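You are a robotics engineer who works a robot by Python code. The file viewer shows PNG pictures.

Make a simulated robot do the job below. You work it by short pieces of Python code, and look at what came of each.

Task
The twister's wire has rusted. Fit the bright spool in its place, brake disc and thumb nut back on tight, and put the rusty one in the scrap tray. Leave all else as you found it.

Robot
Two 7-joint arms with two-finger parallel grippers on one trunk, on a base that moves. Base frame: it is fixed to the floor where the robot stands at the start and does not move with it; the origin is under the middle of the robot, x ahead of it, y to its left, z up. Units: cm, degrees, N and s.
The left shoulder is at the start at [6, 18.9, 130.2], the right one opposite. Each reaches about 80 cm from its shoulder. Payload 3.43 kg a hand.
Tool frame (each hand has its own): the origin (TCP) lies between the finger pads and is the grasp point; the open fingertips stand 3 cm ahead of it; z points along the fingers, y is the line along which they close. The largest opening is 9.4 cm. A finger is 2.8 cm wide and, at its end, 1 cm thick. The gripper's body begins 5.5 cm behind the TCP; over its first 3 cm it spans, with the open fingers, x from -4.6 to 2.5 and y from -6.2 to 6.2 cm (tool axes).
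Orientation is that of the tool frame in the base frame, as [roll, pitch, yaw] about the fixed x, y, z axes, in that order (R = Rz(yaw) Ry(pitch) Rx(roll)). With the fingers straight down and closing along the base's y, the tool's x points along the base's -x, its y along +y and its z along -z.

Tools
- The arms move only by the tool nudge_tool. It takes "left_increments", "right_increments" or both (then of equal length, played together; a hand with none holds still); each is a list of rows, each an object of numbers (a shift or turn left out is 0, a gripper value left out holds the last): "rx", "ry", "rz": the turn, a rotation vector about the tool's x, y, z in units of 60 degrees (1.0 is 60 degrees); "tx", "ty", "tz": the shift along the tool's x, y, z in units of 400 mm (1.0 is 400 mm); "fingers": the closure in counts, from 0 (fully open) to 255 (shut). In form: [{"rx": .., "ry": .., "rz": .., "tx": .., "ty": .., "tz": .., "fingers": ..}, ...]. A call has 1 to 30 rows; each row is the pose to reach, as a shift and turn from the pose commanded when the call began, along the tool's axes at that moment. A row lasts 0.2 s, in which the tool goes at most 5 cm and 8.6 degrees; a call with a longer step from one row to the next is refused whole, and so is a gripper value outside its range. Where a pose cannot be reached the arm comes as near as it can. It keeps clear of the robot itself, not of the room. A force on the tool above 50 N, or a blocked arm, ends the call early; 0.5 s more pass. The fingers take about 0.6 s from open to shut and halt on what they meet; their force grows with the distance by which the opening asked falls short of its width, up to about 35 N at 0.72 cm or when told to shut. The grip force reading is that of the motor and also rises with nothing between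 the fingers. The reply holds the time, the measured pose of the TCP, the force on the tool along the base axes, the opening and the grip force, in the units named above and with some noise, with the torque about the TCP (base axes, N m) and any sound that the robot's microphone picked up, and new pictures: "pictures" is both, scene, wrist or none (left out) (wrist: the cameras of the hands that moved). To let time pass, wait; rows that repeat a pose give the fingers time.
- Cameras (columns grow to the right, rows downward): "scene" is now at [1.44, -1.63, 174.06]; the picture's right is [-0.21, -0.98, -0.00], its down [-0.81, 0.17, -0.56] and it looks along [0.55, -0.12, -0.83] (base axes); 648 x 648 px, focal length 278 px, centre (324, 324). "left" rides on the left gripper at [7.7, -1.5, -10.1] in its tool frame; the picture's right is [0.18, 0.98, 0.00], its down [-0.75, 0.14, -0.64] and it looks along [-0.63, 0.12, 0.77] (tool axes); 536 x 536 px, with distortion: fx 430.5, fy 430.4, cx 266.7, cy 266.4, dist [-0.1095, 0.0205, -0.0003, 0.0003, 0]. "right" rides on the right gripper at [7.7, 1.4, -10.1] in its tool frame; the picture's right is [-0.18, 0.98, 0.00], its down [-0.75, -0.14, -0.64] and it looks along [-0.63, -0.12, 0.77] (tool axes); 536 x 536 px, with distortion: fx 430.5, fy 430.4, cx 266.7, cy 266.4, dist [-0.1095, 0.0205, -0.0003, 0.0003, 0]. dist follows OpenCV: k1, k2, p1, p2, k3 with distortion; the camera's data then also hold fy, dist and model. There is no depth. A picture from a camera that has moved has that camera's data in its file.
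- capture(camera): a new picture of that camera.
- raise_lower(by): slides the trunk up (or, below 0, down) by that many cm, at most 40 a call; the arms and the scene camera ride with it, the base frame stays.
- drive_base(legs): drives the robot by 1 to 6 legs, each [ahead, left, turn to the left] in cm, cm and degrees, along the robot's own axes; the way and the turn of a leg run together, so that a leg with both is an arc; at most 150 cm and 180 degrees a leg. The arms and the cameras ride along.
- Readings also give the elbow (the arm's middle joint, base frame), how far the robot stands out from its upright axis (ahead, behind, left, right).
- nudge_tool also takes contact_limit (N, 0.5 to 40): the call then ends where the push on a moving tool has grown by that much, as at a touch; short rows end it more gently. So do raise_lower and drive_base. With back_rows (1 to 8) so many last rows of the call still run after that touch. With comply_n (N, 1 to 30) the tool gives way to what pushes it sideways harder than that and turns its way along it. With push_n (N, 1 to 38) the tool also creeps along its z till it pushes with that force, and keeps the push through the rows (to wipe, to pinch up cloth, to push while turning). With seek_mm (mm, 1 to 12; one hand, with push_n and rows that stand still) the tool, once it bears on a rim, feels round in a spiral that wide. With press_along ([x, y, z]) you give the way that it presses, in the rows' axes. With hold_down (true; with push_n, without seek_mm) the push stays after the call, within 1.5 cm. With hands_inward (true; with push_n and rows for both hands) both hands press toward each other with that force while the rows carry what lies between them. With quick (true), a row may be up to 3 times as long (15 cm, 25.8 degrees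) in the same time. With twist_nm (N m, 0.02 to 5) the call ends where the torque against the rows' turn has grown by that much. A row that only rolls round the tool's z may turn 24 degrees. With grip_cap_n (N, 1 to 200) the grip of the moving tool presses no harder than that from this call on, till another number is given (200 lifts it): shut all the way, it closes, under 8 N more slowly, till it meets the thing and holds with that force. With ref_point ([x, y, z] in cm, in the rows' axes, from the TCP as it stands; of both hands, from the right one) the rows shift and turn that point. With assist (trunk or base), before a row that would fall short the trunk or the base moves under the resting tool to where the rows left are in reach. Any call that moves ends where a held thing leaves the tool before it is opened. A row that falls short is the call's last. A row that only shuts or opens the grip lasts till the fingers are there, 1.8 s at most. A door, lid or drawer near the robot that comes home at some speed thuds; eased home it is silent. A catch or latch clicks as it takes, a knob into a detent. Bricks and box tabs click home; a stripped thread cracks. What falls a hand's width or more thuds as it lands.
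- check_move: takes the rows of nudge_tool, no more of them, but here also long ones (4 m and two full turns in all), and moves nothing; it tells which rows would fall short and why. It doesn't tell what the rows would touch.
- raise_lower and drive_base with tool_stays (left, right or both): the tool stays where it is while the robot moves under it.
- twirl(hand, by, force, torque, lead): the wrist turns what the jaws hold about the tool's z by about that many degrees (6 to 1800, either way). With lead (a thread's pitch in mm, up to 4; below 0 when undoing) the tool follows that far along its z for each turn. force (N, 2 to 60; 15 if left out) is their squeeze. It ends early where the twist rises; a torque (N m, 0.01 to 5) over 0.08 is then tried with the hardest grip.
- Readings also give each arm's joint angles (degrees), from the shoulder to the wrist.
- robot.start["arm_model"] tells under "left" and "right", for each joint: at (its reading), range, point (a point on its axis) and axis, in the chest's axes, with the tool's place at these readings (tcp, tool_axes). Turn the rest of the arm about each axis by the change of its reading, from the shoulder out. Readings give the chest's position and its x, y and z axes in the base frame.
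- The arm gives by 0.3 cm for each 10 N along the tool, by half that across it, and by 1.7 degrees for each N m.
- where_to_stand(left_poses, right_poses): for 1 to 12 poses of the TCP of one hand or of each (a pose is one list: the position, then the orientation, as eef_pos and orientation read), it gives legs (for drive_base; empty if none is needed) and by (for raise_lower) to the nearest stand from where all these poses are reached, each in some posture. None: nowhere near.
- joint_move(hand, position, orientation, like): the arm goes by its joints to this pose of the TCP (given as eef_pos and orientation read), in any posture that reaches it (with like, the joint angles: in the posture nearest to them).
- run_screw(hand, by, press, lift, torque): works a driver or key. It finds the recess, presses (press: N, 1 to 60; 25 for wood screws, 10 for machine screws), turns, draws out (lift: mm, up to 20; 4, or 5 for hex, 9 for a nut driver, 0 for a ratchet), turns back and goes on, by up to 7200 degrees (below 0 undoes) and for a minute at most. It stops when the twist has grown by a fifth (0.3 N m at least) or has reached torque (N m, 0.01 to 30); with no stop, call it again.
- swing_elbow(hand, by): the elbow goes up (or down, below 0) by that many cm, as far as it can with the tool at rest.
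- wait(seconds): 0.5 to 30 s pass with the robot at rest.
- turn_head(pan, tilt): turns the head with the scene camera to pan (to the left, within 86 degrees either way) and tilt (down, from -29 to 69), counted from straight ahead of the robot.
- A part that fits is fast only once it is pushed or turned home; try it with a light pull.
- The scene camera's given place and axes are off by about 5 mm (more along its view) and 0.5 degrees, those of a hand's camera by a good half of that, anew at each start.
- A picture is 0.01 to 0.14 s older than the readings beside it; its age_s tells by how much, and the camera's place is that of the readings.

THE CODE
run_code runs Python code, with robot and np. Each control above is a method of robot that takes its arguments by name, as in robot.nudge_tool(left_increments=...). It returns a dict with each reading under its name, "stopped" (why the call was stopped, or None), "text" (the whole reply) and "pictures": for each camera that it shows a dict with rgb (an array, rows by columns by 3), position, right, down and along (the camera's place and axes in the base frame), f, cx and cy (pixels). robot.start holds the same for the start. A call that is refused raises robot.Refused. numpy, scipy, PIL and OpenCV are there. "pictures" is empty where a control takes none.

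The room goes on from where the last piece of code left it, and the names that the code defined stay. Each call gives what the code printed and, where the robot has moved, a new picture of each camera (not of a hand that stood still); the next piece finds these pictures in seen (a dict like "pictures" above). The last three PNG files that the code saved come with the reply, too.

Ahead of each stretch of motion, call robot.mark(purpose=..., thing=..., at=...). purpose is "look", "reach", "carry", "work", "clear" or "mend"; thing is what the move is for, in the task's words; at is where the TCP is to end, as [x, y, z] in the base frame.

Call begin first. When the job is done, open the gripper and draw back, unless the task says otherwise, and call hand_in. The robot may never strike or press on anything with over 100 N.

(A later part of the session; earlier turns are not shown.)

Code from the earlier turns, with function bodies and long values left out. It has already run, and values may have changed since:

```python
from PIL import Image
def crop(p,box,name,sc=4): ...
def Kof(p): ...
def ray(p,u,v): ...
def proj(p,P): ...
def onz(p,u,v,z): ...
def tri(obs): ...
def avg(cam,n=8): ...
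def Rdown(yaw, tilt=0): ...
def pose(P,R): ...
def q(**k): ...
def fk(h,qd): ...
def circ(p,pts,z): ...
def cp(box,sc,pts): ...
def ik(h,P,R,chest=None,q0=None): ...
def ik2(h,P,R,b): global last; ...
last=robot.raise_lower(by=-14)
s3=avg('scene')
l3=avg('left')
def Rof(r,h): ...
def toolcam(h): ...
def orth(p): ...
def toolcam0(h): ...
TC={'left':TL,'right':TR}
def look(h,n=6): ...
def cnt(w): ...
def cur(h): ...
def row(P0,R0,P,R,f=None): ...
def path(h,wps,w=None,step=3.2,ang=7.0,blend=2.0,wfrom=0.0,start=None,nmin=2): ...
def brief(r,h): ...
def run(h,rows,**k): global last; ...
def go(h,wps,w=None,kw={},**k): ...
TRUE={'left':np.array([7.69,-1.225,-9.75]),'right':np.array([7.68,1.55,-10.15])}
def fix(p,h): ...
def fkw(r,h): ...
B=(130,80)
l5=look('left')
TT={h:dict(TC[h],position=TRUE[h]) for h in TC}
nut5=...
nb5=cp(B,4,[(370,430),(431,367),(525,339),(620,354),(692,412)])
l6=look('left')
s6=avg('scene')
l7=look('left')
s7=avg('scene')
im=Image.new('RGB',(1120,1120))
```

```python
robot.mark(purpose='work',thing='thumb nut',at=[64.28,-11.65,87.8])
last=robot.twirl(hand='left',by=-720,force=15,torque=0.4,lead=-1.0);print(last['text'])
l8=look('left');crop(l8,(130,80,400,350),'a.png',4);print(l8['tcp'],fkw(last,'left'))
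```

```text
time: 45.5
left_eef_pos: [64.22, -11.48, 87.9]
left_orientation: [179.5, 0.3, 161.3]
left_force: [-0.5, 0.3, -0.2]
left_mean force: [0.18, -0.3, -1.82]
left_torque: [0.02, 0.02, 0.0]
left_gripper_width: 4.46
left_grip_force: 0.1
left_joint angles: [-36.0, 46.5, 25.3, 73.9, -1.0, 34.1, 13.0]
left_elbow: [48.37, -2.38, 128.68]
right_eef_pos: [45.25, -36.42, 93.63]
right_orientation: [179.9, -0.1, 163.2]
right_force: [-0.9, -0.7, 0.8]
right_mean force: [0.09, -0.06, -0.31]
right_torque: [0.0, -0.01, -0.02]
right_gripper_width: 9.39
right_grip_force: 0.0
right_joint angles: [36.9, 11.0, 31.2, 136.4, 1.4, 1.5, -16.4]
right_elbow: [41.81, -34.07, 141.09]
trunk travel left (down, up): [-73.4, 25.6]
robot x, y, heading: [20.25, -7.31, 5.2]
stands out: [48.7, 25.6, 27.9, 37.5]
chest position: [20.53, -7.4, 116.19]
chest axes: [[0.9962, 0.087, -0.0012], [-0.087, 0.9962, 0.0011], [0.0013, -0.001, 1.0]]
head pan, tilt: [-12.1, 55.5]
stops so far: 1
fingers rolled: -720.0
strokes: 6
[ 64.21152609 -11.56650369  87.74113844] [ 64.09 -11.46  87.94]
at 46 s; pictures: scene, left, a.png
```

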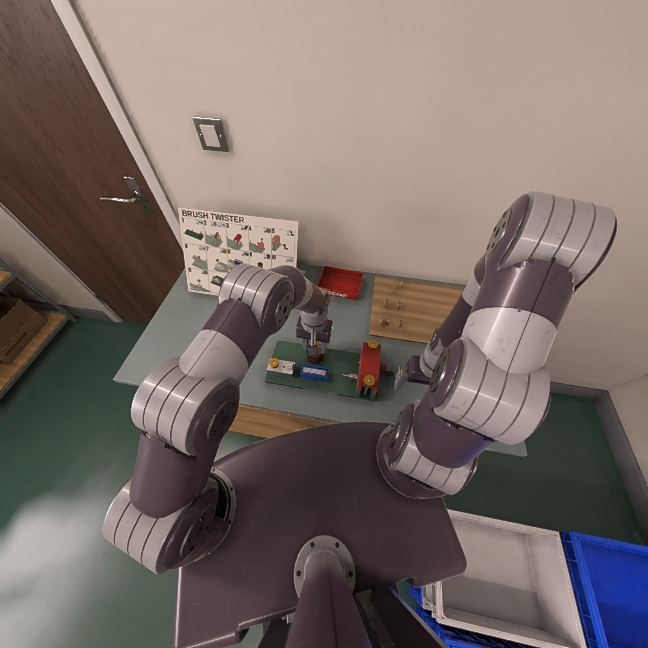

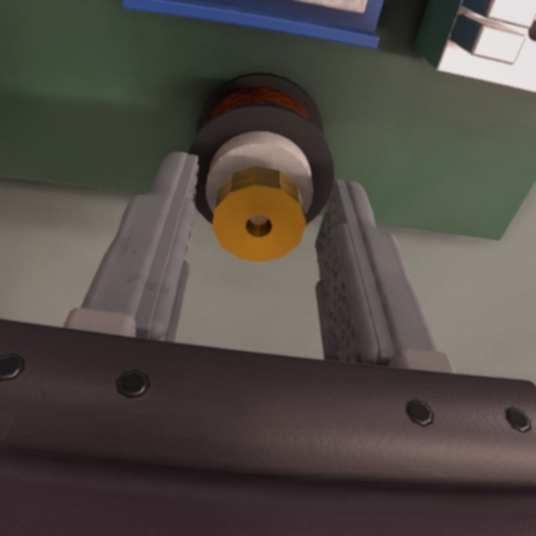

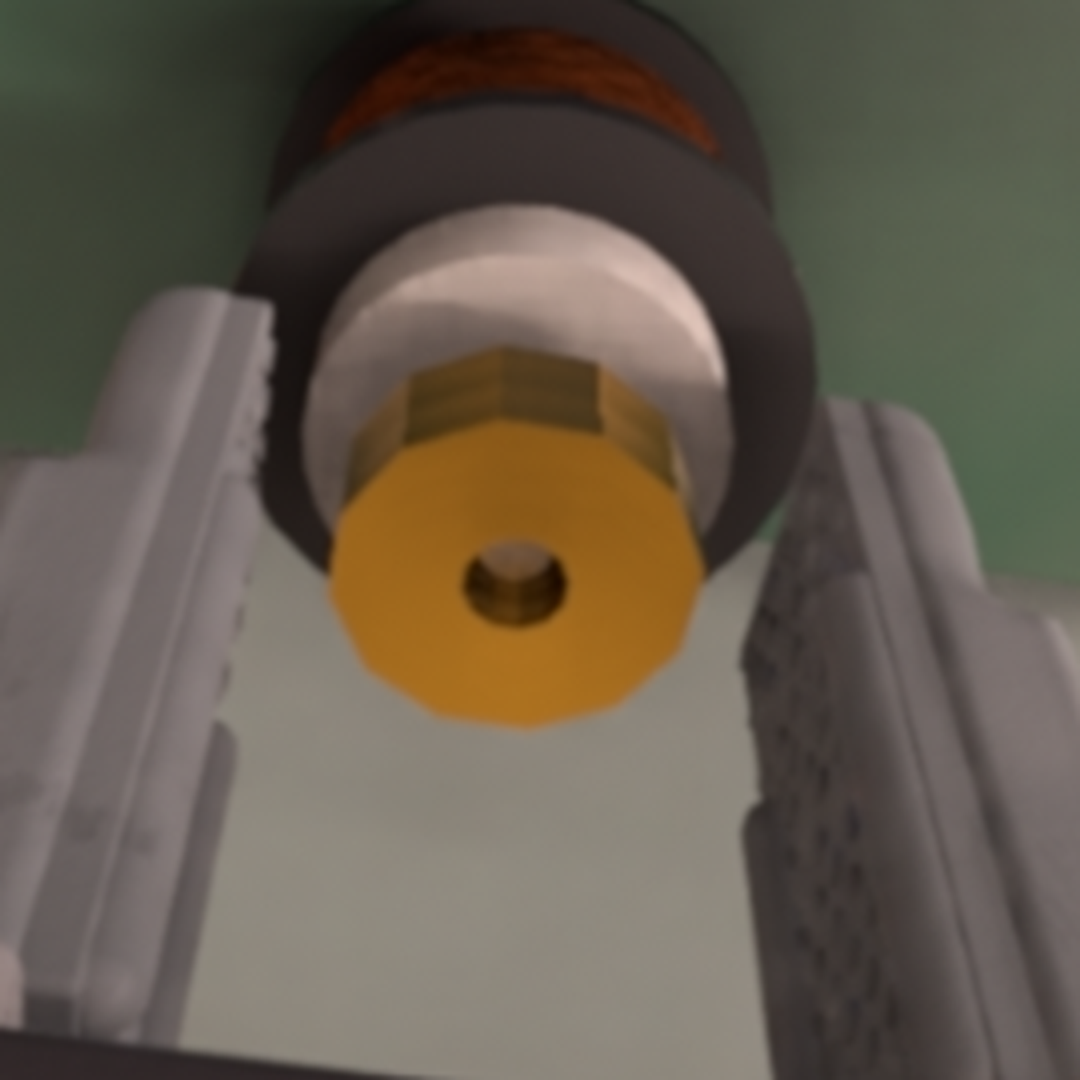

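```python
nut8=cp(B,4,[(328,598),(342,510),(405,446),(501,420),(603,434),(677,493),(705,577),(682,655),(615,708),(527,731),(436,716),(362,668)])
for z in (1.5,1.6,1.7,1.8): print(z,circ(TT['left'],nut8,z))
for z in (2.0,2.1,2.2,2.3): print('stud far edge',z,onz(TT['left'],*cp(B,4,[(510,580)])[0],z).round(3))
for z in (3.6,3.8,4.0): print('disc top',z,circ(TT['left'],cp(B,4,[(303,440),(322,362),(410,280),(525,252),(635,288),(710,358),(735,445),(722,510),(320,515)]),z))
```

```text
1.5 (array([ 0.015, -0.043,  1.5  ]), np.float64(0.018))
1.6 (array([-0.053, -0.033,  1.514]), np.float64(0.018))
1.7 (array([-0.121, -0.022,  1.527]), np.float64(0.018))
1.8 (array([-0.189, -0.012,  1.54 ]), np.float64(0.018))
stud far edge 2.0 [-0.282 -0.046  2.   ]
stud far edge 2.1 [-0.35  -0.036  2.1  ]
stud far edge 2.2 [-0.418 -0.026  2.2  ]
stud far edge 2.3 [-0.486 -0.016  2.3  ]
disc top 3.6 (array([-0.051, -0.036,  1.918]), np.float64(0.024))
disc top 3.8 (array([-0.167, -0.018,  1.947]), np.float64(0.024))
disc top 4.0 (array([-0.283, -0.   ,  1.976]), np.float64(0.024))
at 46 s; pictures: none, as the robot has not moved
```

```python
robot.mark(purpose='work',thing='thumb nut',at=[64.25,-11.6,88.5])
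last=robot.twirl(hand='left',by=-1800,force=15,lead=-1.2);brief(last,'left')
l9=look('left');crop(l9,(130,80,400,350),'a.png',4);print(l9['tcp'],fkw(last,'left'))
```

```text
t 78.3 pos [64.12, -11.46, 88.57] ori [-179.7, 0.6, -68.4] F [-1.1, -1.0, -0.8] M [-0.09, 0.01, -0.01] w 2.85 g 12.4 q [-36.0, 44.3, 27.9, 71.9, -1.0, 36.2, 143.4]
    it has come off its thread and is still held ['stops so far: 1', 'fingers rolled: -850.0', 'strokes: 6', 'stopped: it has come off its thread and is still held'] []
[ 64.05291631 -11.47594049  88.57282921] [ 64.05 -11.46  88.76]
at 78 s; pictures: scene, left, a.png
```

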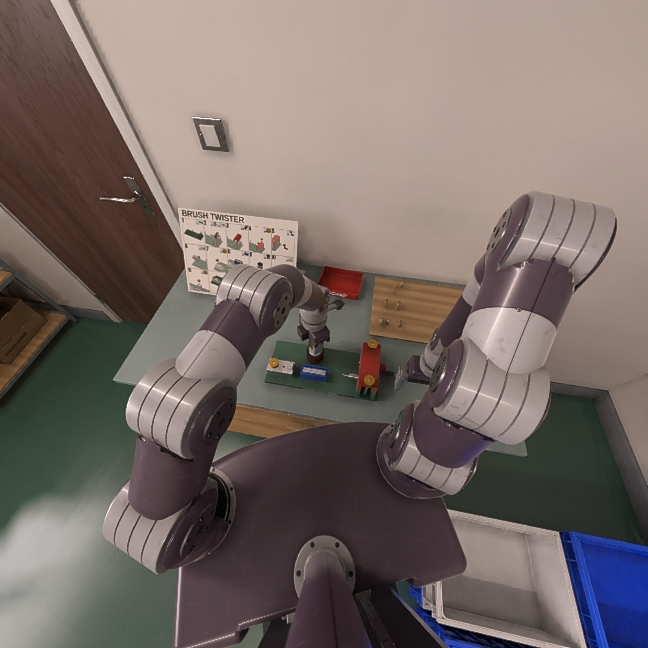

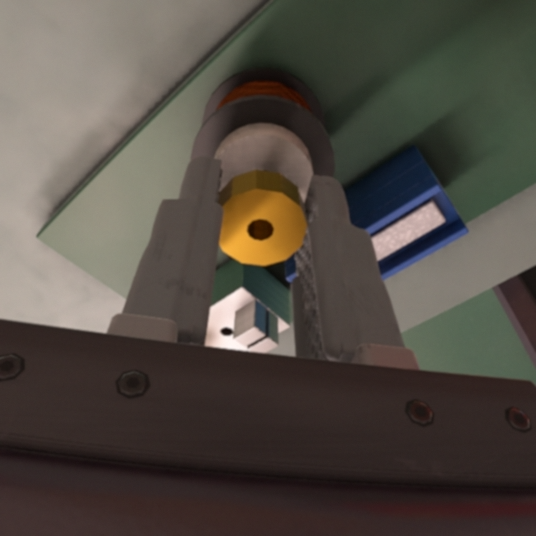

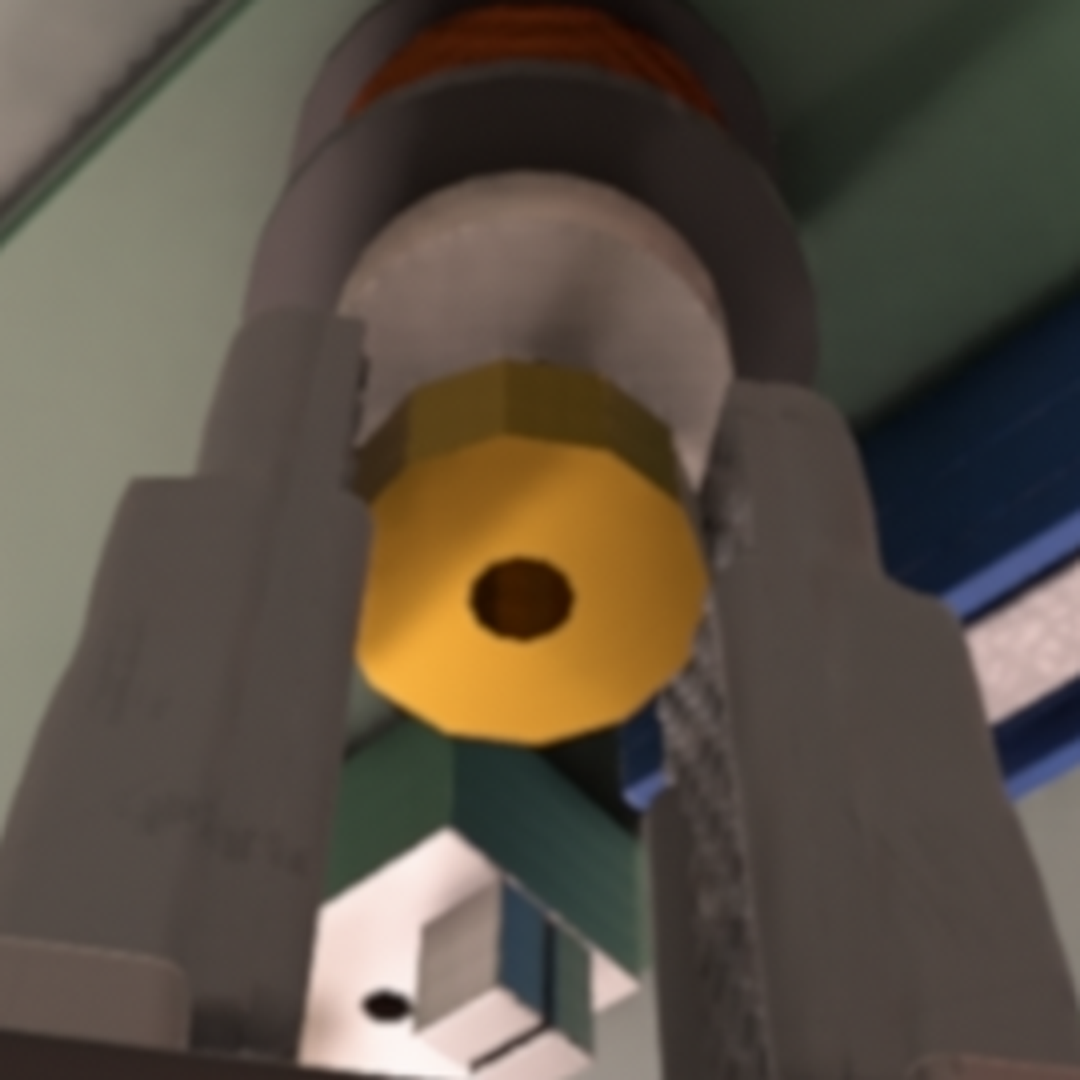

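```python
nutoff=dict(last); NUTP=np.mean([last['left_eef_pos'],l9['tcp'],fkw(last,'left')],0); NUTR=l9['R']
nut9=cp(B,4,[(405,461),(503,434),(606,449),(681,509),(708,592),(684,672),(618,724),(530,746),(440,733),(365,684)])
for z in (1.4,1.5,1.6): print('nut in hand',z,circ(TT['left'],nut9,z))
fl9=cp(B,4,[(243,305),(270,215),(350,120),(440,80),(540,68),(640,88),(722,130),(795,230),(820,340)])
fl5=cp(B,4,[(255,285),(340,165),(535,101),(720,155),(820,290),(840,380),(760,565),(310,562)])
for z in (82.9,83.1,83.3): print('flange',z,circ(l9,fl9,z),circ(l5,fl5,z))
P0,R0=cur('left')
PARK=np.array([63.5,13.5,95.])
Lr=[row(P0,R0,P0+[0,0,d],R0) for d in (.3,.9,1.8,3.2)]
Lr+=[row(P0,R0,P0+np.array([0,0,4.6])*(1-s)+(PARK-P0)*s,R0) for s in (.04,.15,.3,.46,.62,.77,.89,.97,1)]
Rr=path('right',[((49,-31.5,96.5),Rdown(-9)),((60,-17.5,96.5),Rdown(13)),((64.2,-11.6,91.5),Rdown(20))],w=5.8,step=3.0)
Rr=[{}]*5+Rr
Rr=[dict(tx=0.0) if not x else x for x in Rr]
Lr+= [Lr[-1]]*(len(Rr)-len(Lr))
print(len(Rr),robot.check_move(left_increments=Lr,right_increments=Rr)['text'])
```

```text
nut in hand 1.4 (array([-0.056, -0.013,  1.51 ]), np.float64(0.015))
nut in hand 1.5 (array([-0.125, -0.002,  1.523]), np.float64(0.015))
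nut in hand 1.6 (array([-0.195,  0.009,  1.537]), np.float64(0.015))
flange 82.9 (array([ 63.973, -11.362,   2.839]), np.float64(0.026)) (array([ 64.373, -11.581,   2.856]), np.float64(0.056))
flange 83.1 (array([ 64.026, -11.453,   2.802]), np.float64(0.026)) (array([ 64.27 , -11.541,   2.817]), np.float64(0.056))
flange 83.3 (array([ 64.078, -11.543,   2.765]), np.float64(0.026)) (array([ 64.167, -11.501,   2.777]), np.float64(0.055))
18 every row is in reach
at 78 s; pictures: scene
```

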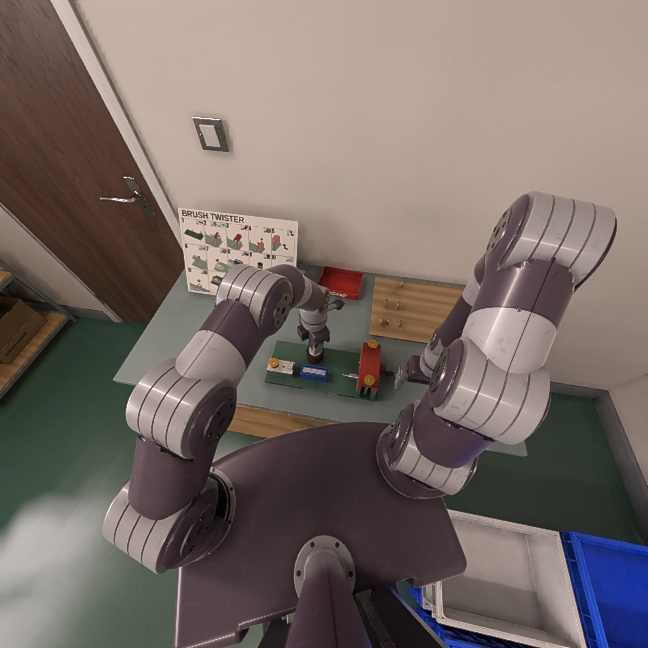

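```python
robot.mark(purpose='carry',thing='thumb nut',at=PARK.tolist())
run('left',Lr[:13])
robot.mark(purpose='reach',thing='brake disc',at=[64.15,-11.52,86.4])
if not last['stopped']:
    go('right',[((49,-31.5,96.5),Rdown(-9)),((60,-17.5,96.5),Rdown(13)),((64.15,-11.52,91),Rdown(20))],w=5.8,step=3.4)
r10=look('right');l10=look('left');crop(r10,(140,30,410,300),'a.png',4);print(r10['tcp'],fkw(last,'right'))
```

```text
t 81.4 pos [63.47, 13.65, 95.15] ori [-179.9, 0.8, -68.5] F [0.0, 0.2, -0.8] M [-0.02, 0.0, 0.02] w 2.83 g 33.6 q [-3.1, 23.3, 33.0, 91.5, -1.4, 32.2, 110.8]
    None ['stops so far: 1'] []
t 84.5 pos [64.05, -11.28, 90.75] ori [-179.9, 0.0, -160.1] F [-0.2, -0.5, -0.4] M [0.0, 0.0, 0.02] w 5.81 g 0.1 q [-16.6, 33.9, 24.0, 97.3, -0.4, 24.7, 2.0]
    None ['stops so far: 1'] []
[ 63.99508987 -11.28744203  90.9314621 ] [ 63.92 -11.38  91.01]
at 85 s; pictures: scene, right, left, a.png
```

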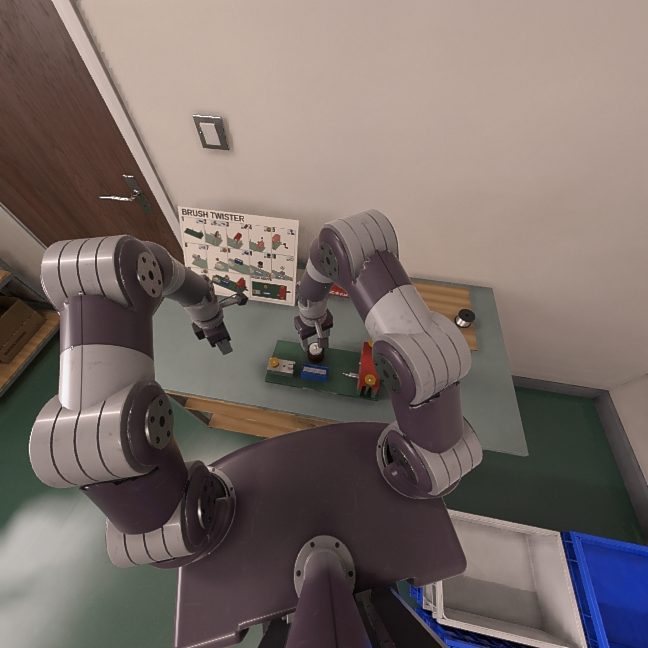

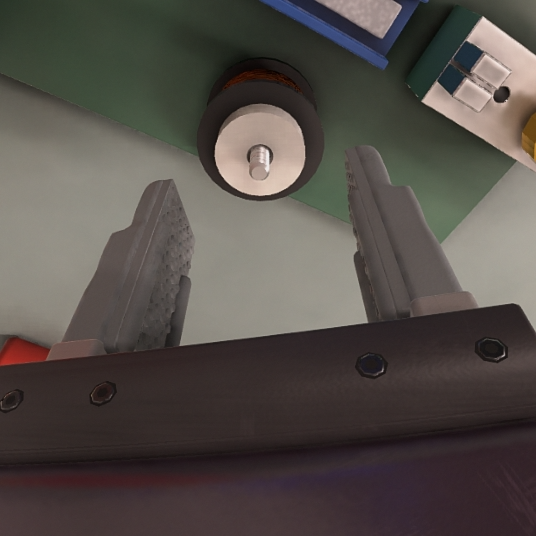

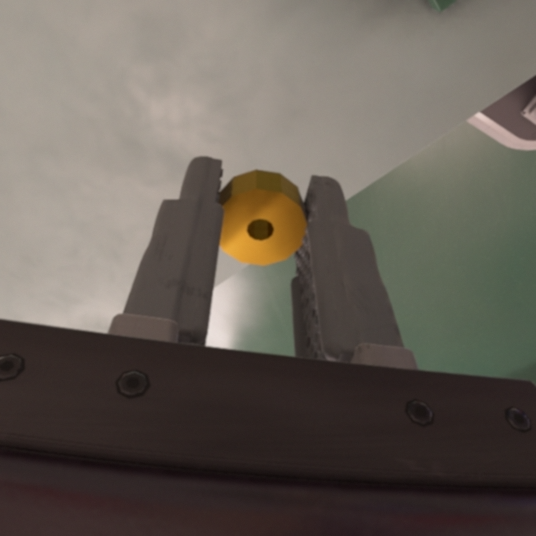

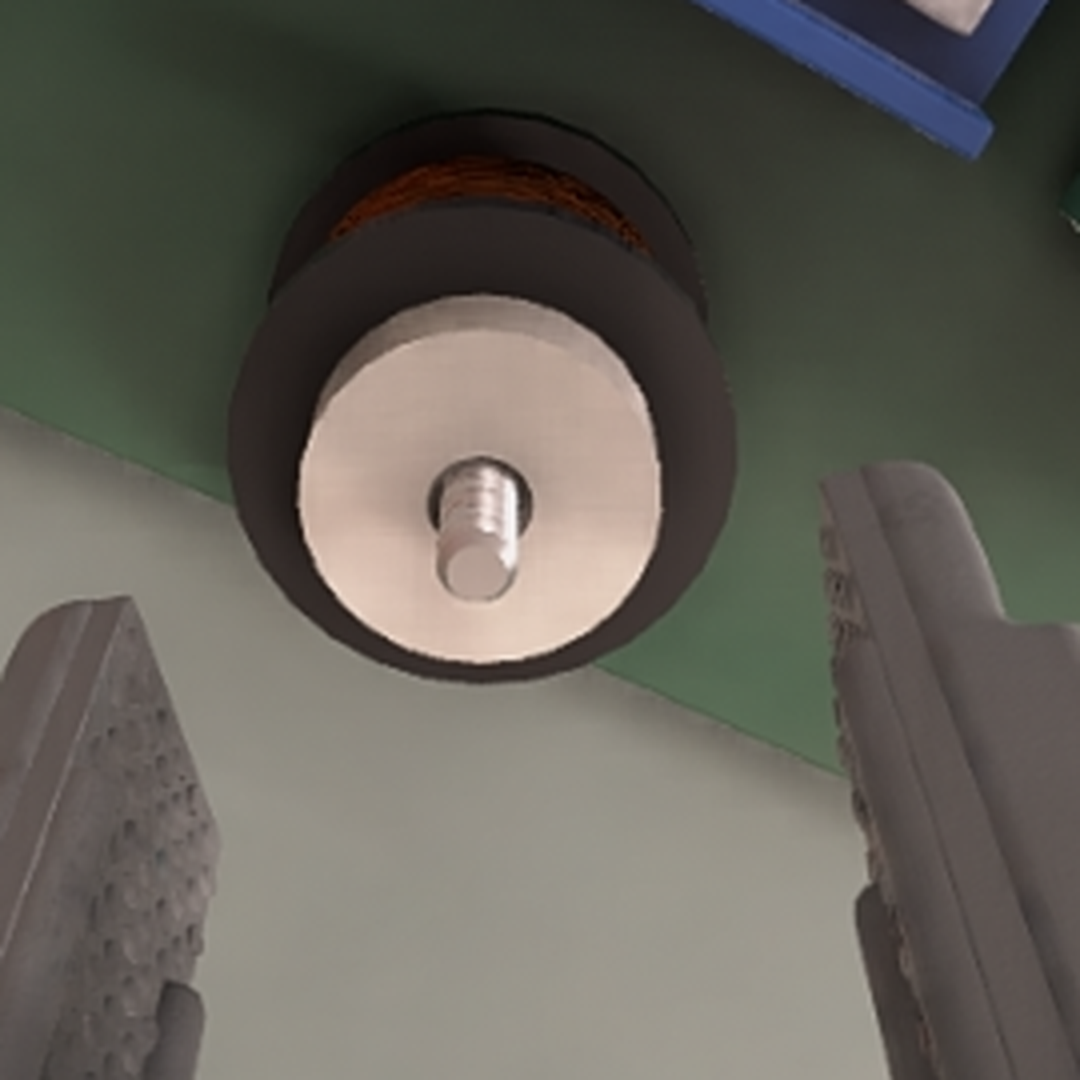

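```python
BR=(140,30)
d10=cp(BR,4,[(299,500),(320,410),(390,348),(480,328),(570,352),(640,420),(662,500),(638,585),(570,642),(480,663),(390,642),(322,580)])
f10=cp(BR,4,[(227,440),(255,325),(340,240),(480,205),(620,243),(710,340),(737,450),(700,565),(610,655),(480,684),(350,650),(255,555)])
st10=cp(BR,4,[(447,570),(509,570),(478,543),(478,599)])
lo10=cp(BR,4,[(270,290),(310,195),(390,130),(490,109),(590,135),(670,205),(705,290)])
for z in (83.9,84.1,84.3,84.5): print('disc',z,circ(r10,d10,z),circ(r10,cp(BR,4,[(428,505),(533,505),(481,456),(445,470),(518,470)]),z))
for z in (83,83.2,83.4,83.6): print('fl',z,circ(r10,f10,z))
for z in (85.5,85.7,85.9,86.1): print('stud',z,circ(r10,st10,z))
for z in (79,79.2,79.4,79.6): print('low',z,circ(r10,lo10,z))
s10=avg('scene');crop(s10,(430,290,500,360),'a.png',12);crop(s10,(170,195,310,315),'b.png',9)
```

```text
disc 83.9 (array([ 64.38 , -11.471,   1.965]), np.float64(0.027)) (array([ 64.368, -11.457,   0.565]), np.float64(0.008))
disc 84.1 (array([ 64.285, -11.482,   1.942]), np.float64(0.026)) (array([ 64.273, -11.468,   0.559]), np.float64(0.008))
disc 84.3 (array([ 64.19 , -11.493,   1.919]), np.float64(0.026)) (array([ 64.178, -11.48 ,   0.552]), np.float64(0.008))
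disc 84.5 (array([ 64.095, -11.505,   1.896]), np.float64(0.026)) (array([ 64.084, -11.491,   0.545]), np.float64(0.008))
fl 83 (array([ 64.299, -11.487,   2.859]), np.float64(0.034))
fl 83.2 (array([ 64.21 , -11.498,   2.828]), np.float64(0.034))
fl 83.4 (array([ 64.121, -11.508,   2.796]), np.float64(0.033))
fl 83.6 (array([ 64.031, -11.519,   2.764]), np.float64(0.033))
stud 85.5 (array([ 64.325, -11.468,   0.312]), np.float64(0.001))
stud 85.7 (array([ 64.221, -11.48 ,   0.308]), np.float64(0.001))
stud 85.9 (array([ 64.117, -11.493,   0.304]), np.float64(0.001))
stud 86.1 (array([ 64.013, -11.505,   0.3  ]), np.float64(0.001))
low 79 (array([ 64.321, -11.458,   2.867]), np.float64(0.007))
low 79.2 (array([ 64.248, -11.467,   2.841]), np.float64(0.006))
low 79.4 (array([ 64.174, -11.476,   2.815]), np.float64(0.006))
low 79.6 (array([ 64.101, -11.485,   2.789]), np.float64(0.006))
at 85 s; pictures: a.png, b.png
```

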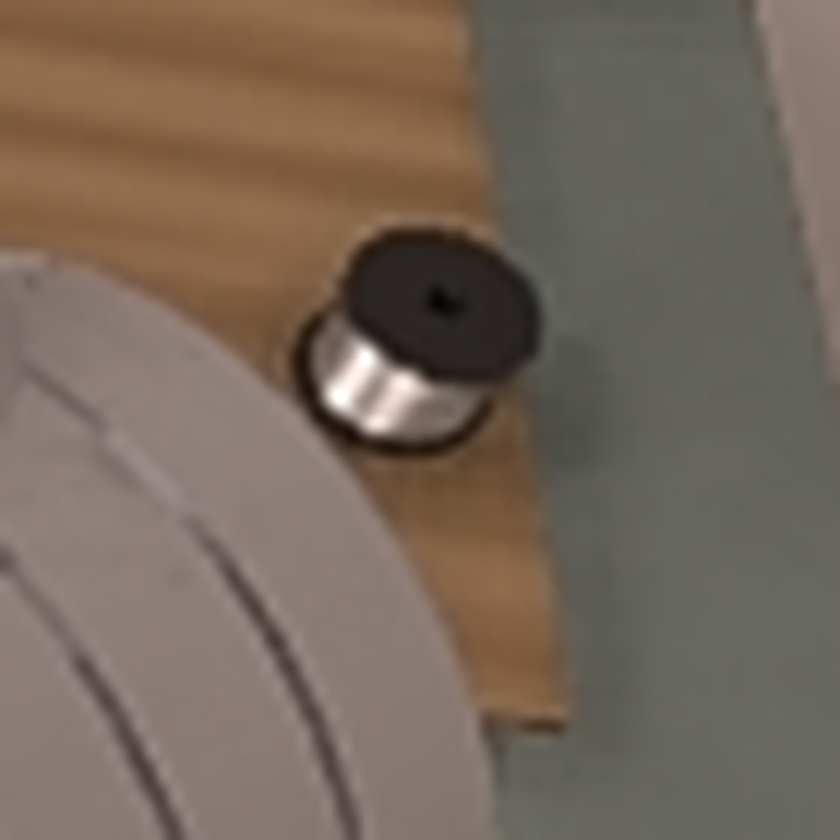

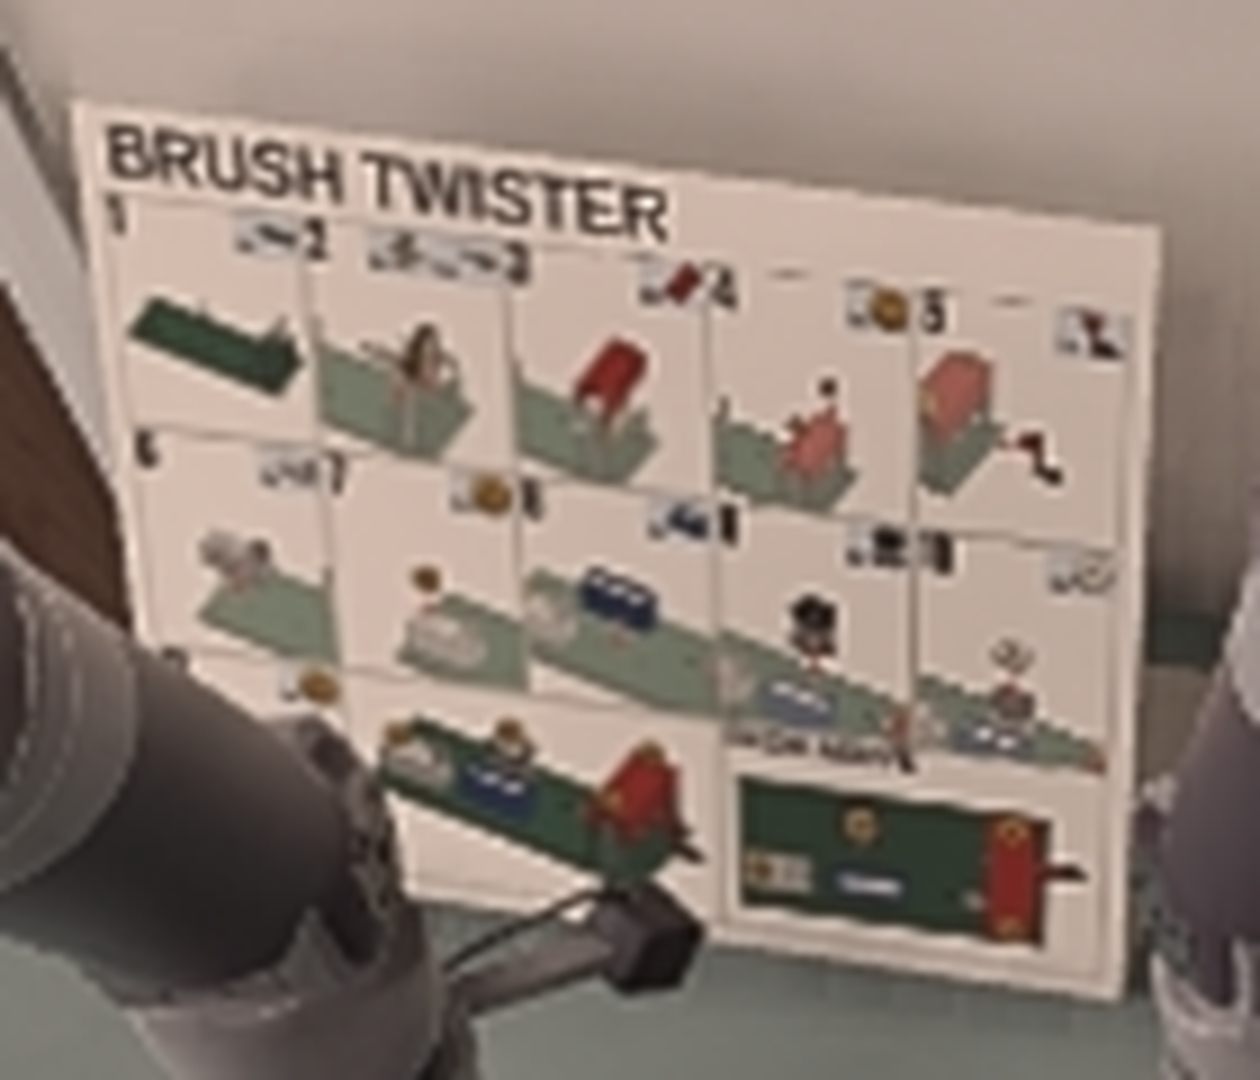

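```python
SP=np.array([64.16,-11.5])
robot.mark(purpose='reach',thing='brake disc',at=[64.16,-11.5,86.5])
rows=path('right',[((*SP,86.52),Rdown(20))],start=(r10['tcp'],r10['R']),step=1.8,w=4.9)
rows.append(dict(rows[-1],fingers=cnt(3.3)))
run('right',rows)
r11=look('right');crop(r11,(140,60,410,330),'a.png',4);print(r11['tcp'],fkw(last,'right'))
```

```text
t 86.8 pos [64.19, -11.48, 86.59] ori [180.0, -0.2, -160.0] F [-0.1, 1.3, 0.1] M [0.06, 0.03, -0.02] w 3.7 g 20.5 q [-16.1, 40.0, 25.8, 93.8, -0.2, 20.4, 1.3]
    None ['stops so far: 1'] []
[ 64.26839124 -11.54228064  86.64030772] [ 64.14 -11.62  86.79]
at 87 s; pictures: scene, right, a.png
```

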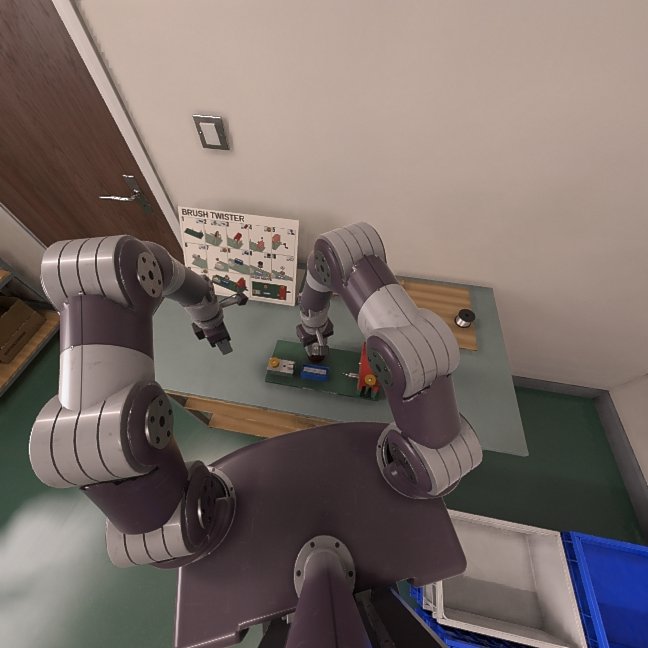

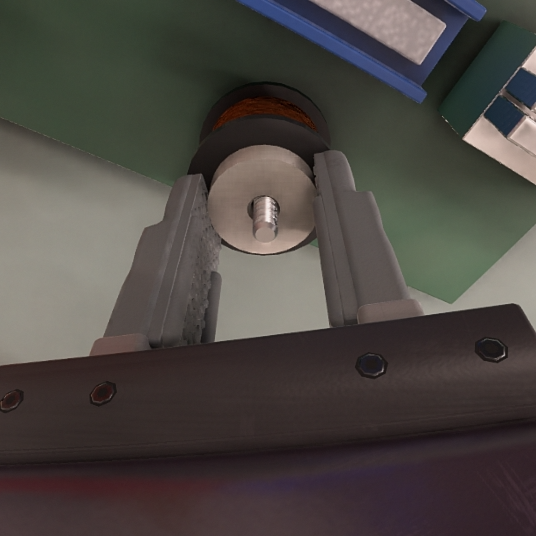

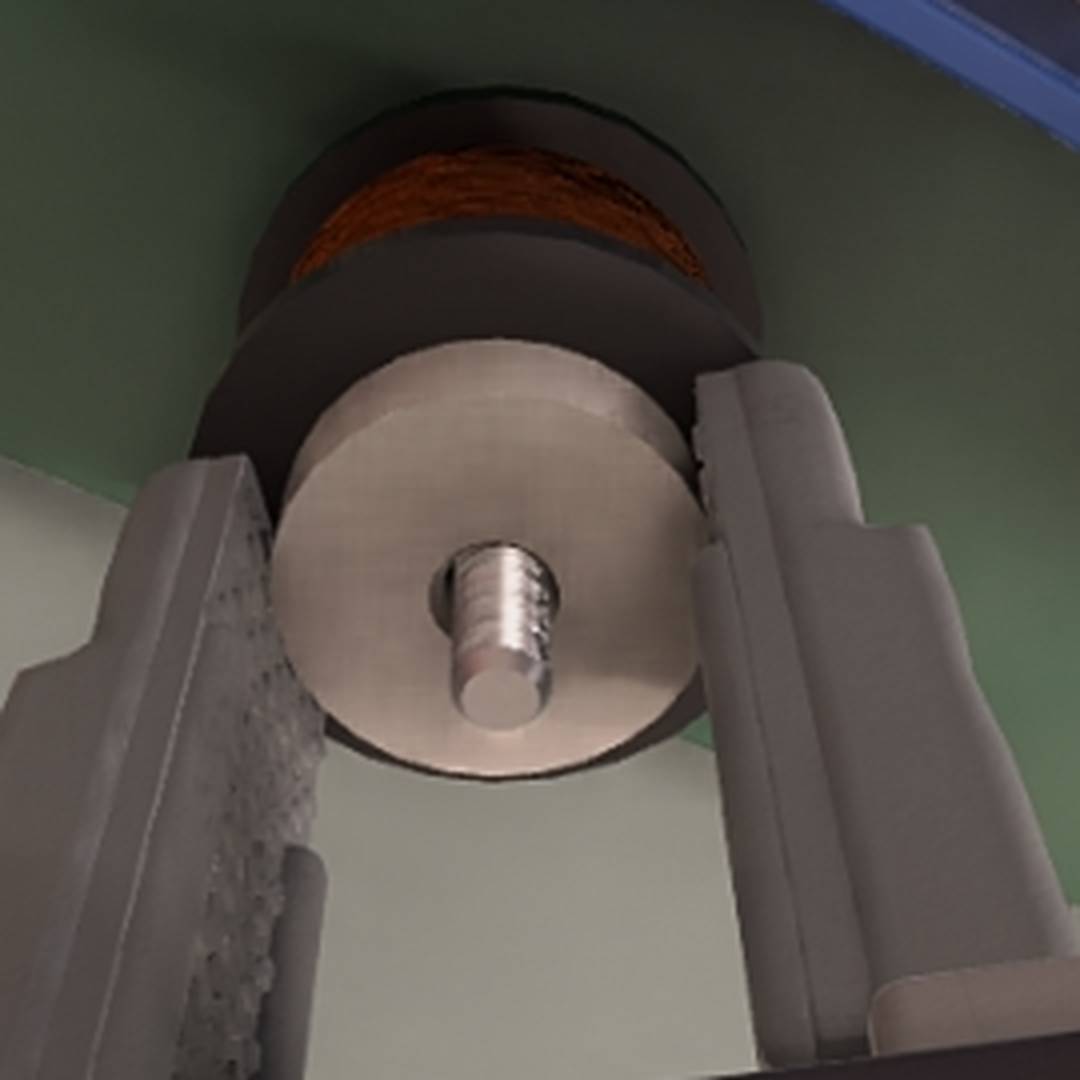

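```python
B2=(140,60)
d11=cp(B2,4,[(272,560),(300,480),(385,410),(495,390),(600,415),(680,485),(670,700),(590,757),(495,776),(400,758),(325,712),(280,640)])
st11=cp(B2,4,[(461,700),(542,700),(501,669),(501,731)])
for z in (2.1,2.3,2.5): print('disc',z,circ(TT['right'],d11,z),'stud',circ(TT['right'],st11,z-1.5))
print('stud tri',tri([(r10,*np.mean(st10,0)),(r11,*np.mean(st11,0))]))
print('plate corner',tri([(r10,443,245),(r11,451,303),(fix(l3,'left'),368,194.5),(l9,37,236)]))
DISCP=np.mean([last['right_eef_pos'],r11['tcp'],fkw(last,'right')],0);DISCR=r11['R'];print(DISCP)
DB=np.array([75.5,-13.])
robot.mark(purpose='carry',thing='brake disc',at=[*DB,81.4])
P0,R0=cur('right')
rows=[row(P0,R0,P0+[0,.04,d],R0) for d in (.4,1.3,2.6,3.9)]
for s,z in ((.1,91.4),(.33,91.2),(.6,90),(.83,88),(.96,85.6),(1,83.6),(1,82.6)):
    rows.append(row(P0,R0,[*(P0[:2]*(1-s)+DB*s),z],R0))
run('right',rows)
if not last['stopped']:
    run('right',[dict(tz=d/40) for d in np.arange(.25,2.3,.25)],contact_limit=2.5)
r12=look('right');crop(r12,(140,60,410,330),'a.png',4);print(r12['tcp'],fkw(last,'right'))
```

```text
disc 2.1 (array([ 0.093, -0.035,  1.878]), np.float64(0.03)) stud (array([0.102, 0.056, 0.301]), np.float64(0.009))
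disc 2.3 (array([-0.031, -0.061,  1.909]), np.float64(0.03)) stud (array([-0.039,  0.028,  0.307]), np.float64(0.009))
disc 2.5 (array([-0.155, -0.087,  1.94 ]), np.float64(0.031)) stud (array([-0.18 ,  0.   ,  0.313]), np.float64(0.01))
stud tri (array([ 63.77, -11.56,  86.57]), [0.03, 0.03])
plate corner (array([71.55,  0.88, 79.22]), [1.0, 0.46, 0.37, 0.24])
[ 64.19946375 -11.54742688  86.67343591]
t 89.6 pos [75.54, -13.13, 82.63] ori [180.0, -0.2, -160.0] F [-0.5, 0.3, 0.6] M [0.01, 0.03, 0.0] w 3.7 g 20.7 q [-9.7, 62.3, 15.5, 66.3, -0.2, 36.0, -5.0]
    None ['stops so far: 1'] []
t 91.8 pos [75.63, -13.13, 81.01] ori [180.0, -0.2, -160.0] F [0.0, 0.3, 1.1] M [0.0, 0.0, -0.03] w 3.7 g 20.6 q [-9.7, 65.0, 15.5, 64.3, -0.2, 35.3, -5.1]
    stopped in row 9 (right hand): the force on the tool changed by as much as was asked; the commanded pose now lies on the row's line, as far along as the tool got ['stops so far: 1', "stopped in row 9 (right hand): the force on the tool changed by as much as was asked; the commanded pose now lies on the row's line, as far along as the tool got"] []
[ 75.43583238 -12.98301382  81.1218474 ] [ 75.37 -13.19  81.2 ]
at 92 s; pictures: scene, right, a.png
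```

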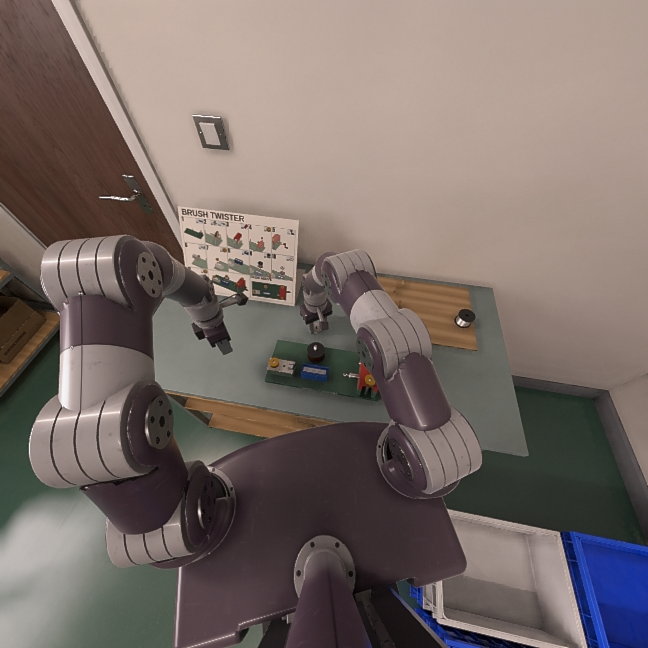

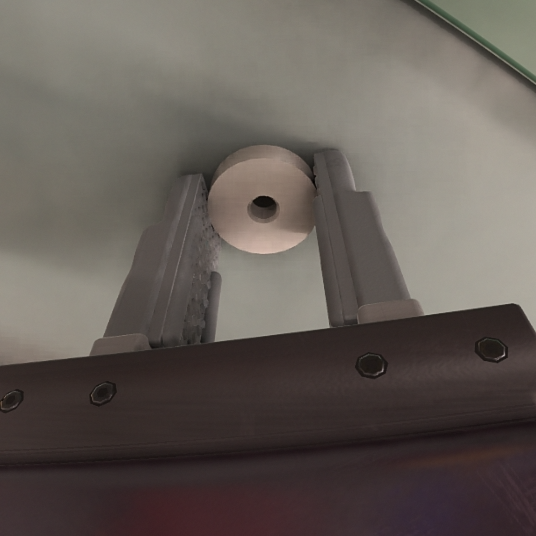

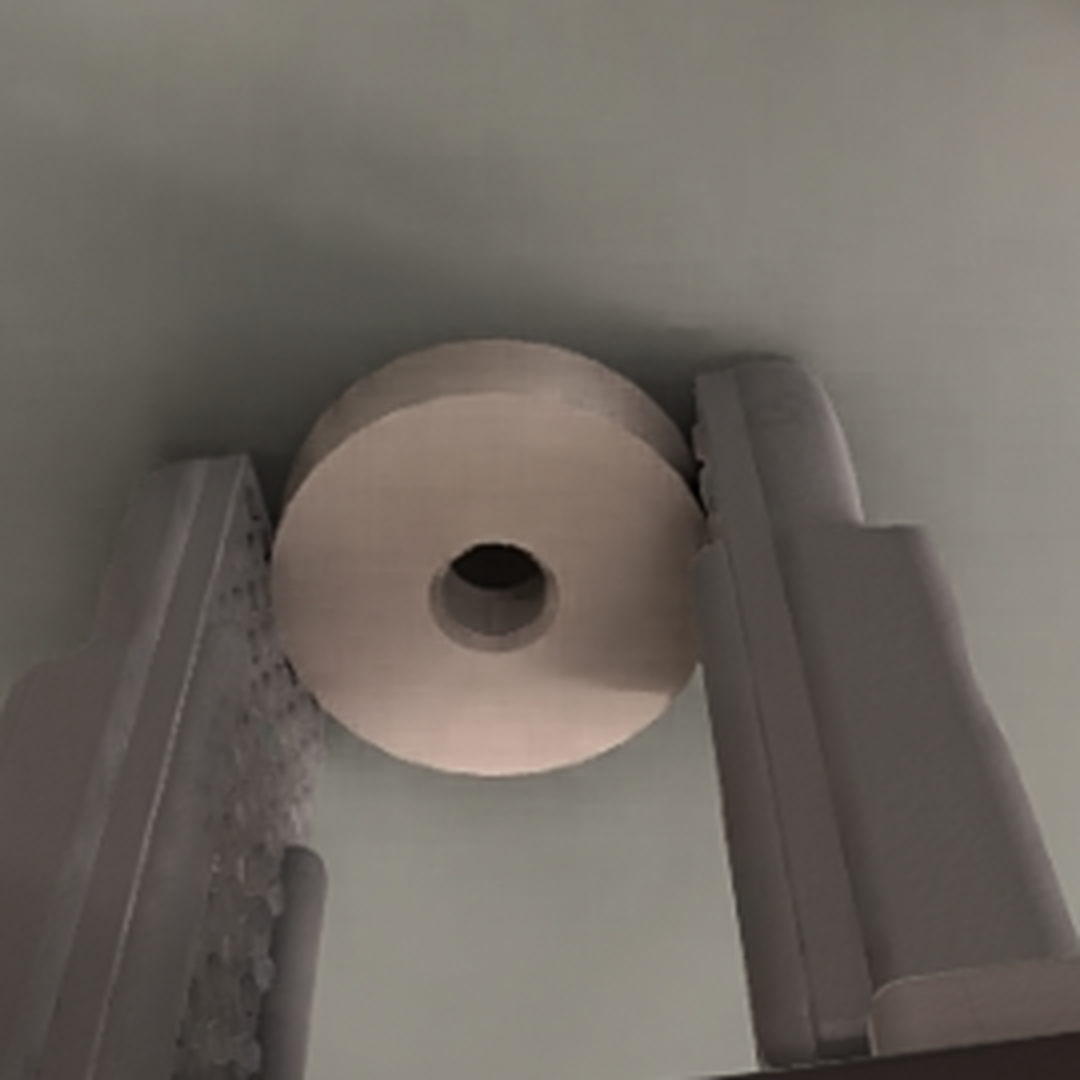

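```python
DISCB=np.mean([last['right_eef_pos'],r12['tcp'],fkw(last,'right')],0);print(DISCB)
def est(h,p): return np.mean([last[h+'_eef_pos'],p['tcp'],fkw(last,h)+[.08,.03,-.12]],0),p['R']
RS=Rdown(20,25);ZS=RS.apply([0,0,1])
G=np.array([64.16,-11.49,83.2])-1.0*ZS;print(G)
robot.mark(purpose='clear',thing='brake disc',at=[75.5,-13,85])
run('right',[dict(fingers=cnt(5.2))])
robot.mark(purpose='reach',thing='rusty spool',at=G.tolist())
go('right',[((75.3,-13,86),Rdown(20,4)),((71,-12.4,91),Rdown(20,16)),(G+[0.6,0.2,6],RS),(G,RS)],w=7.4,start=est('right',r12),step=2.8,blend=1.5)
r13=look('right');crop(r13,(120,60,420,360),'a.png',4);print(r13['tcp'],fkw(last,'right'))
```

```text
[ 75.47861079 -13.10100461  81.1106158 ]
[ 63.76286874 -11.63454396  84.10630779]
t 92.5 pos [75.62, -13.09, 81.01] ori [180.0, -0.2, -160.0] F [0.3, -0.5, 0.4] M [0.01, 0.0, 0.0] w 5.17 g 0.1 q [-9.8, 65.0, 15.4, 64.3, -0.2, 35.4, -5.1]
    None ['stops so far: 1'] []
t 94.9 pos [63.92, -11.64, 83.99] ori [-179.8, 25.2, -160.2] F [0.5, -1.0, -0.2] M [0.0, 0.0, 0.03] w 7.45 g 0.1 q [-16.8, 1.9, 95.7, 59.3, 26.1, -2.3, -24.3]
    None ['stops so far: 1'] []
[ 63.795199   -11.63135095  84.12272568] [ 63.61 -11.7   84.2 ]
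at 95 s; pictures: scene, right, a.png
```

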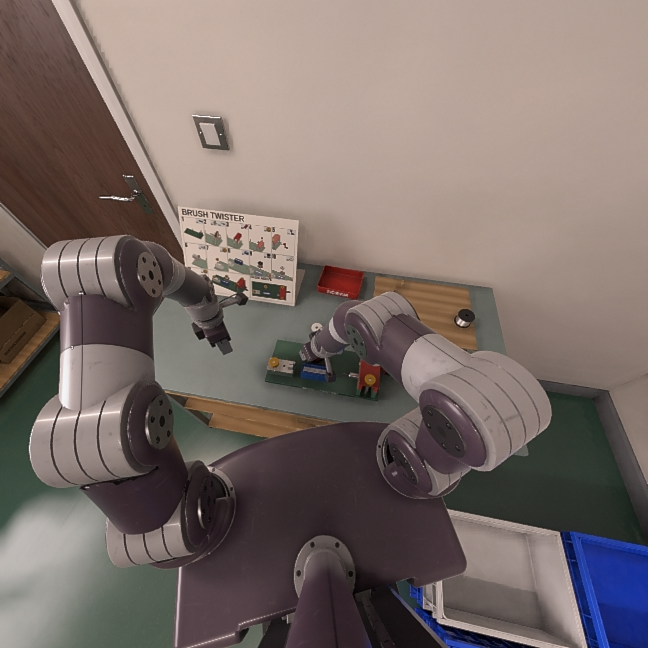

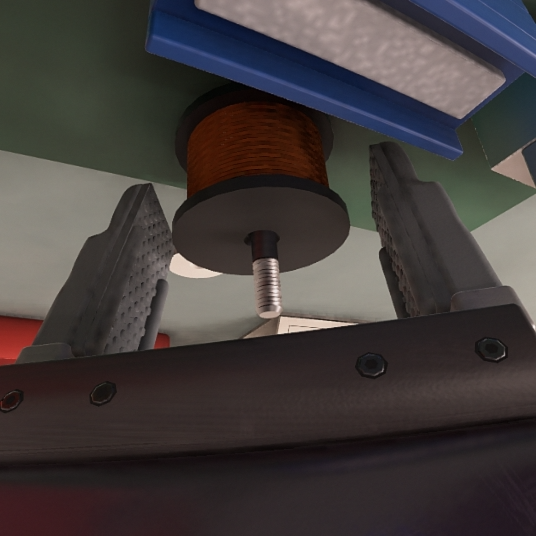

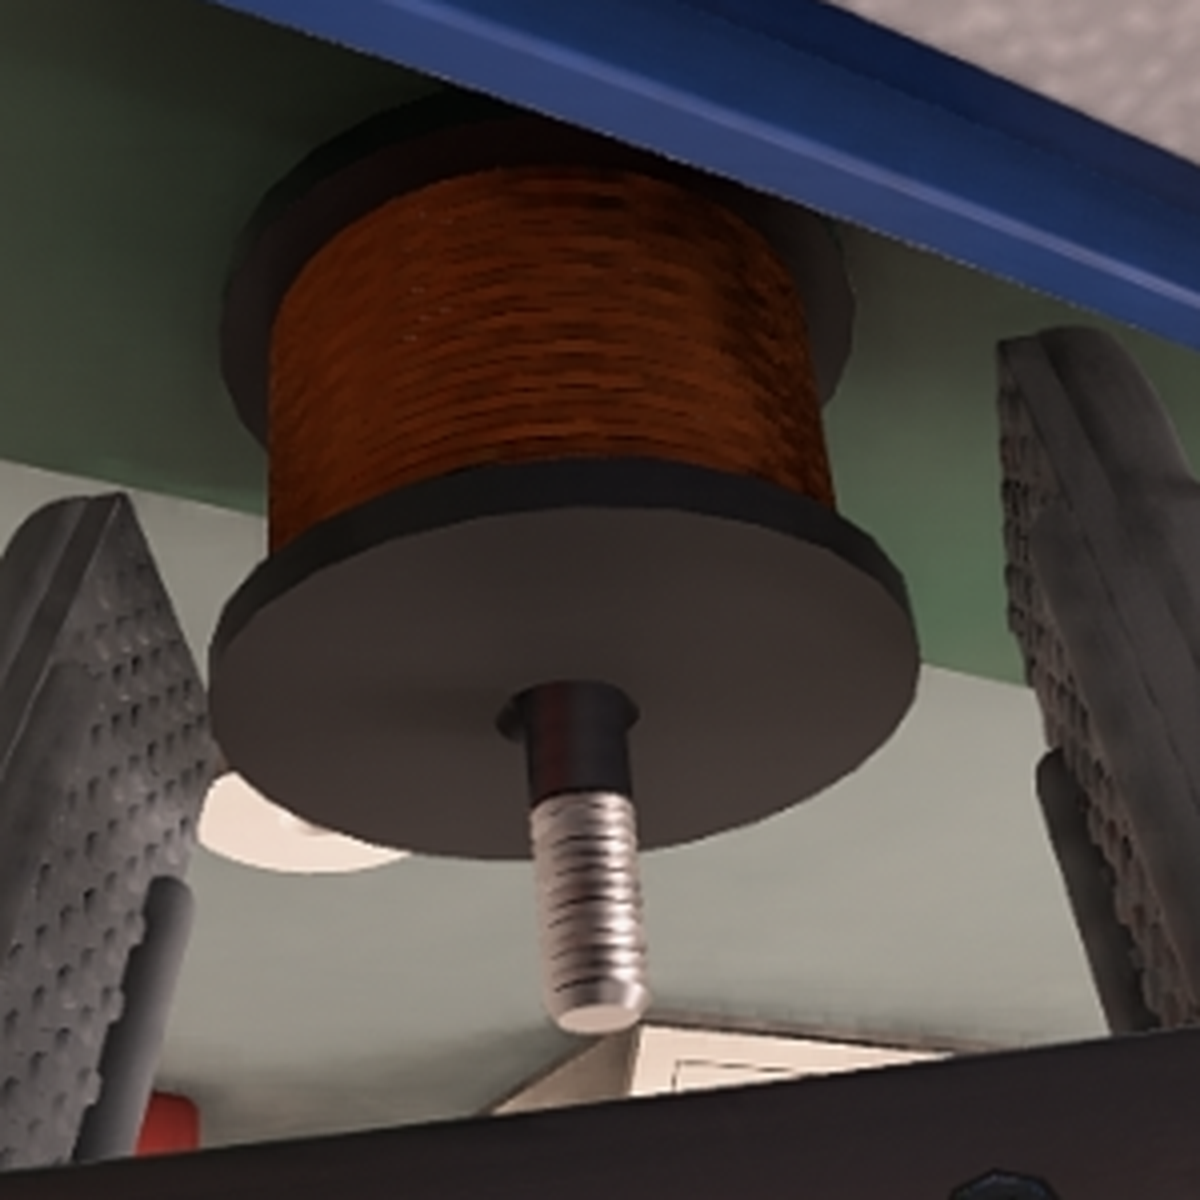

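```python
B3=(120,60)
f13=cp(B3,4,[(210,705),(250,625),(370,553),(500,517),(620,507),(750,525),(860,570),(920,660),(890,735),(790,805),(650,850),(500,860),(370,846),(260,790)])
for z in (83.1,83.3,83.5): print(z,circ(r13,f13,z))
st13=cp(B3,4,[(597,1019)])[0]
print('stud',tri([(r10,*np.mean(st10,0)),(r11,*np.mean(st11,0)),(r13,*st13)]))
run('right',[dict(fingers=cnt(5.05))])
r14=look('right');crop(r14,(120,60,420,360),'a.png',4);print(r14['tcp'],fkw(last,'right'))
crop(s3,(305,255,375,310),'b.png',14)
```

```text
83.1 (array([ 64.957, -11.431,   2.908]), np.float64(0.057))
83.3 (array([ 64.602, -11.505,   2.824]), np.float64(0.056))
83.5 (array([ 64.248, -11.578,   2.74 ]), np.float64(0.054))
stud (array([ 64.08, -11.54,  86.07]), [0.06, 0.05, 0.04])
t 95.9 pos [63.92, -11.62, 84.02] ori [179.8, 25.1, -160.3] F [0.4, 0.4, 3.0] M [0.12, 0.03, -0.01] w 5.56 g 20.9 q [-16.7, 1.3, 96.6, 58.5, 25.8, -1.7, -24.1]
    None ['stops so far: 1'] []
[ 63.80271058 -11.60273655  84.15685627] [ 63.61 -11.65  84.24]
at 96 s; pictures: scene, right, a.png, b.png
```

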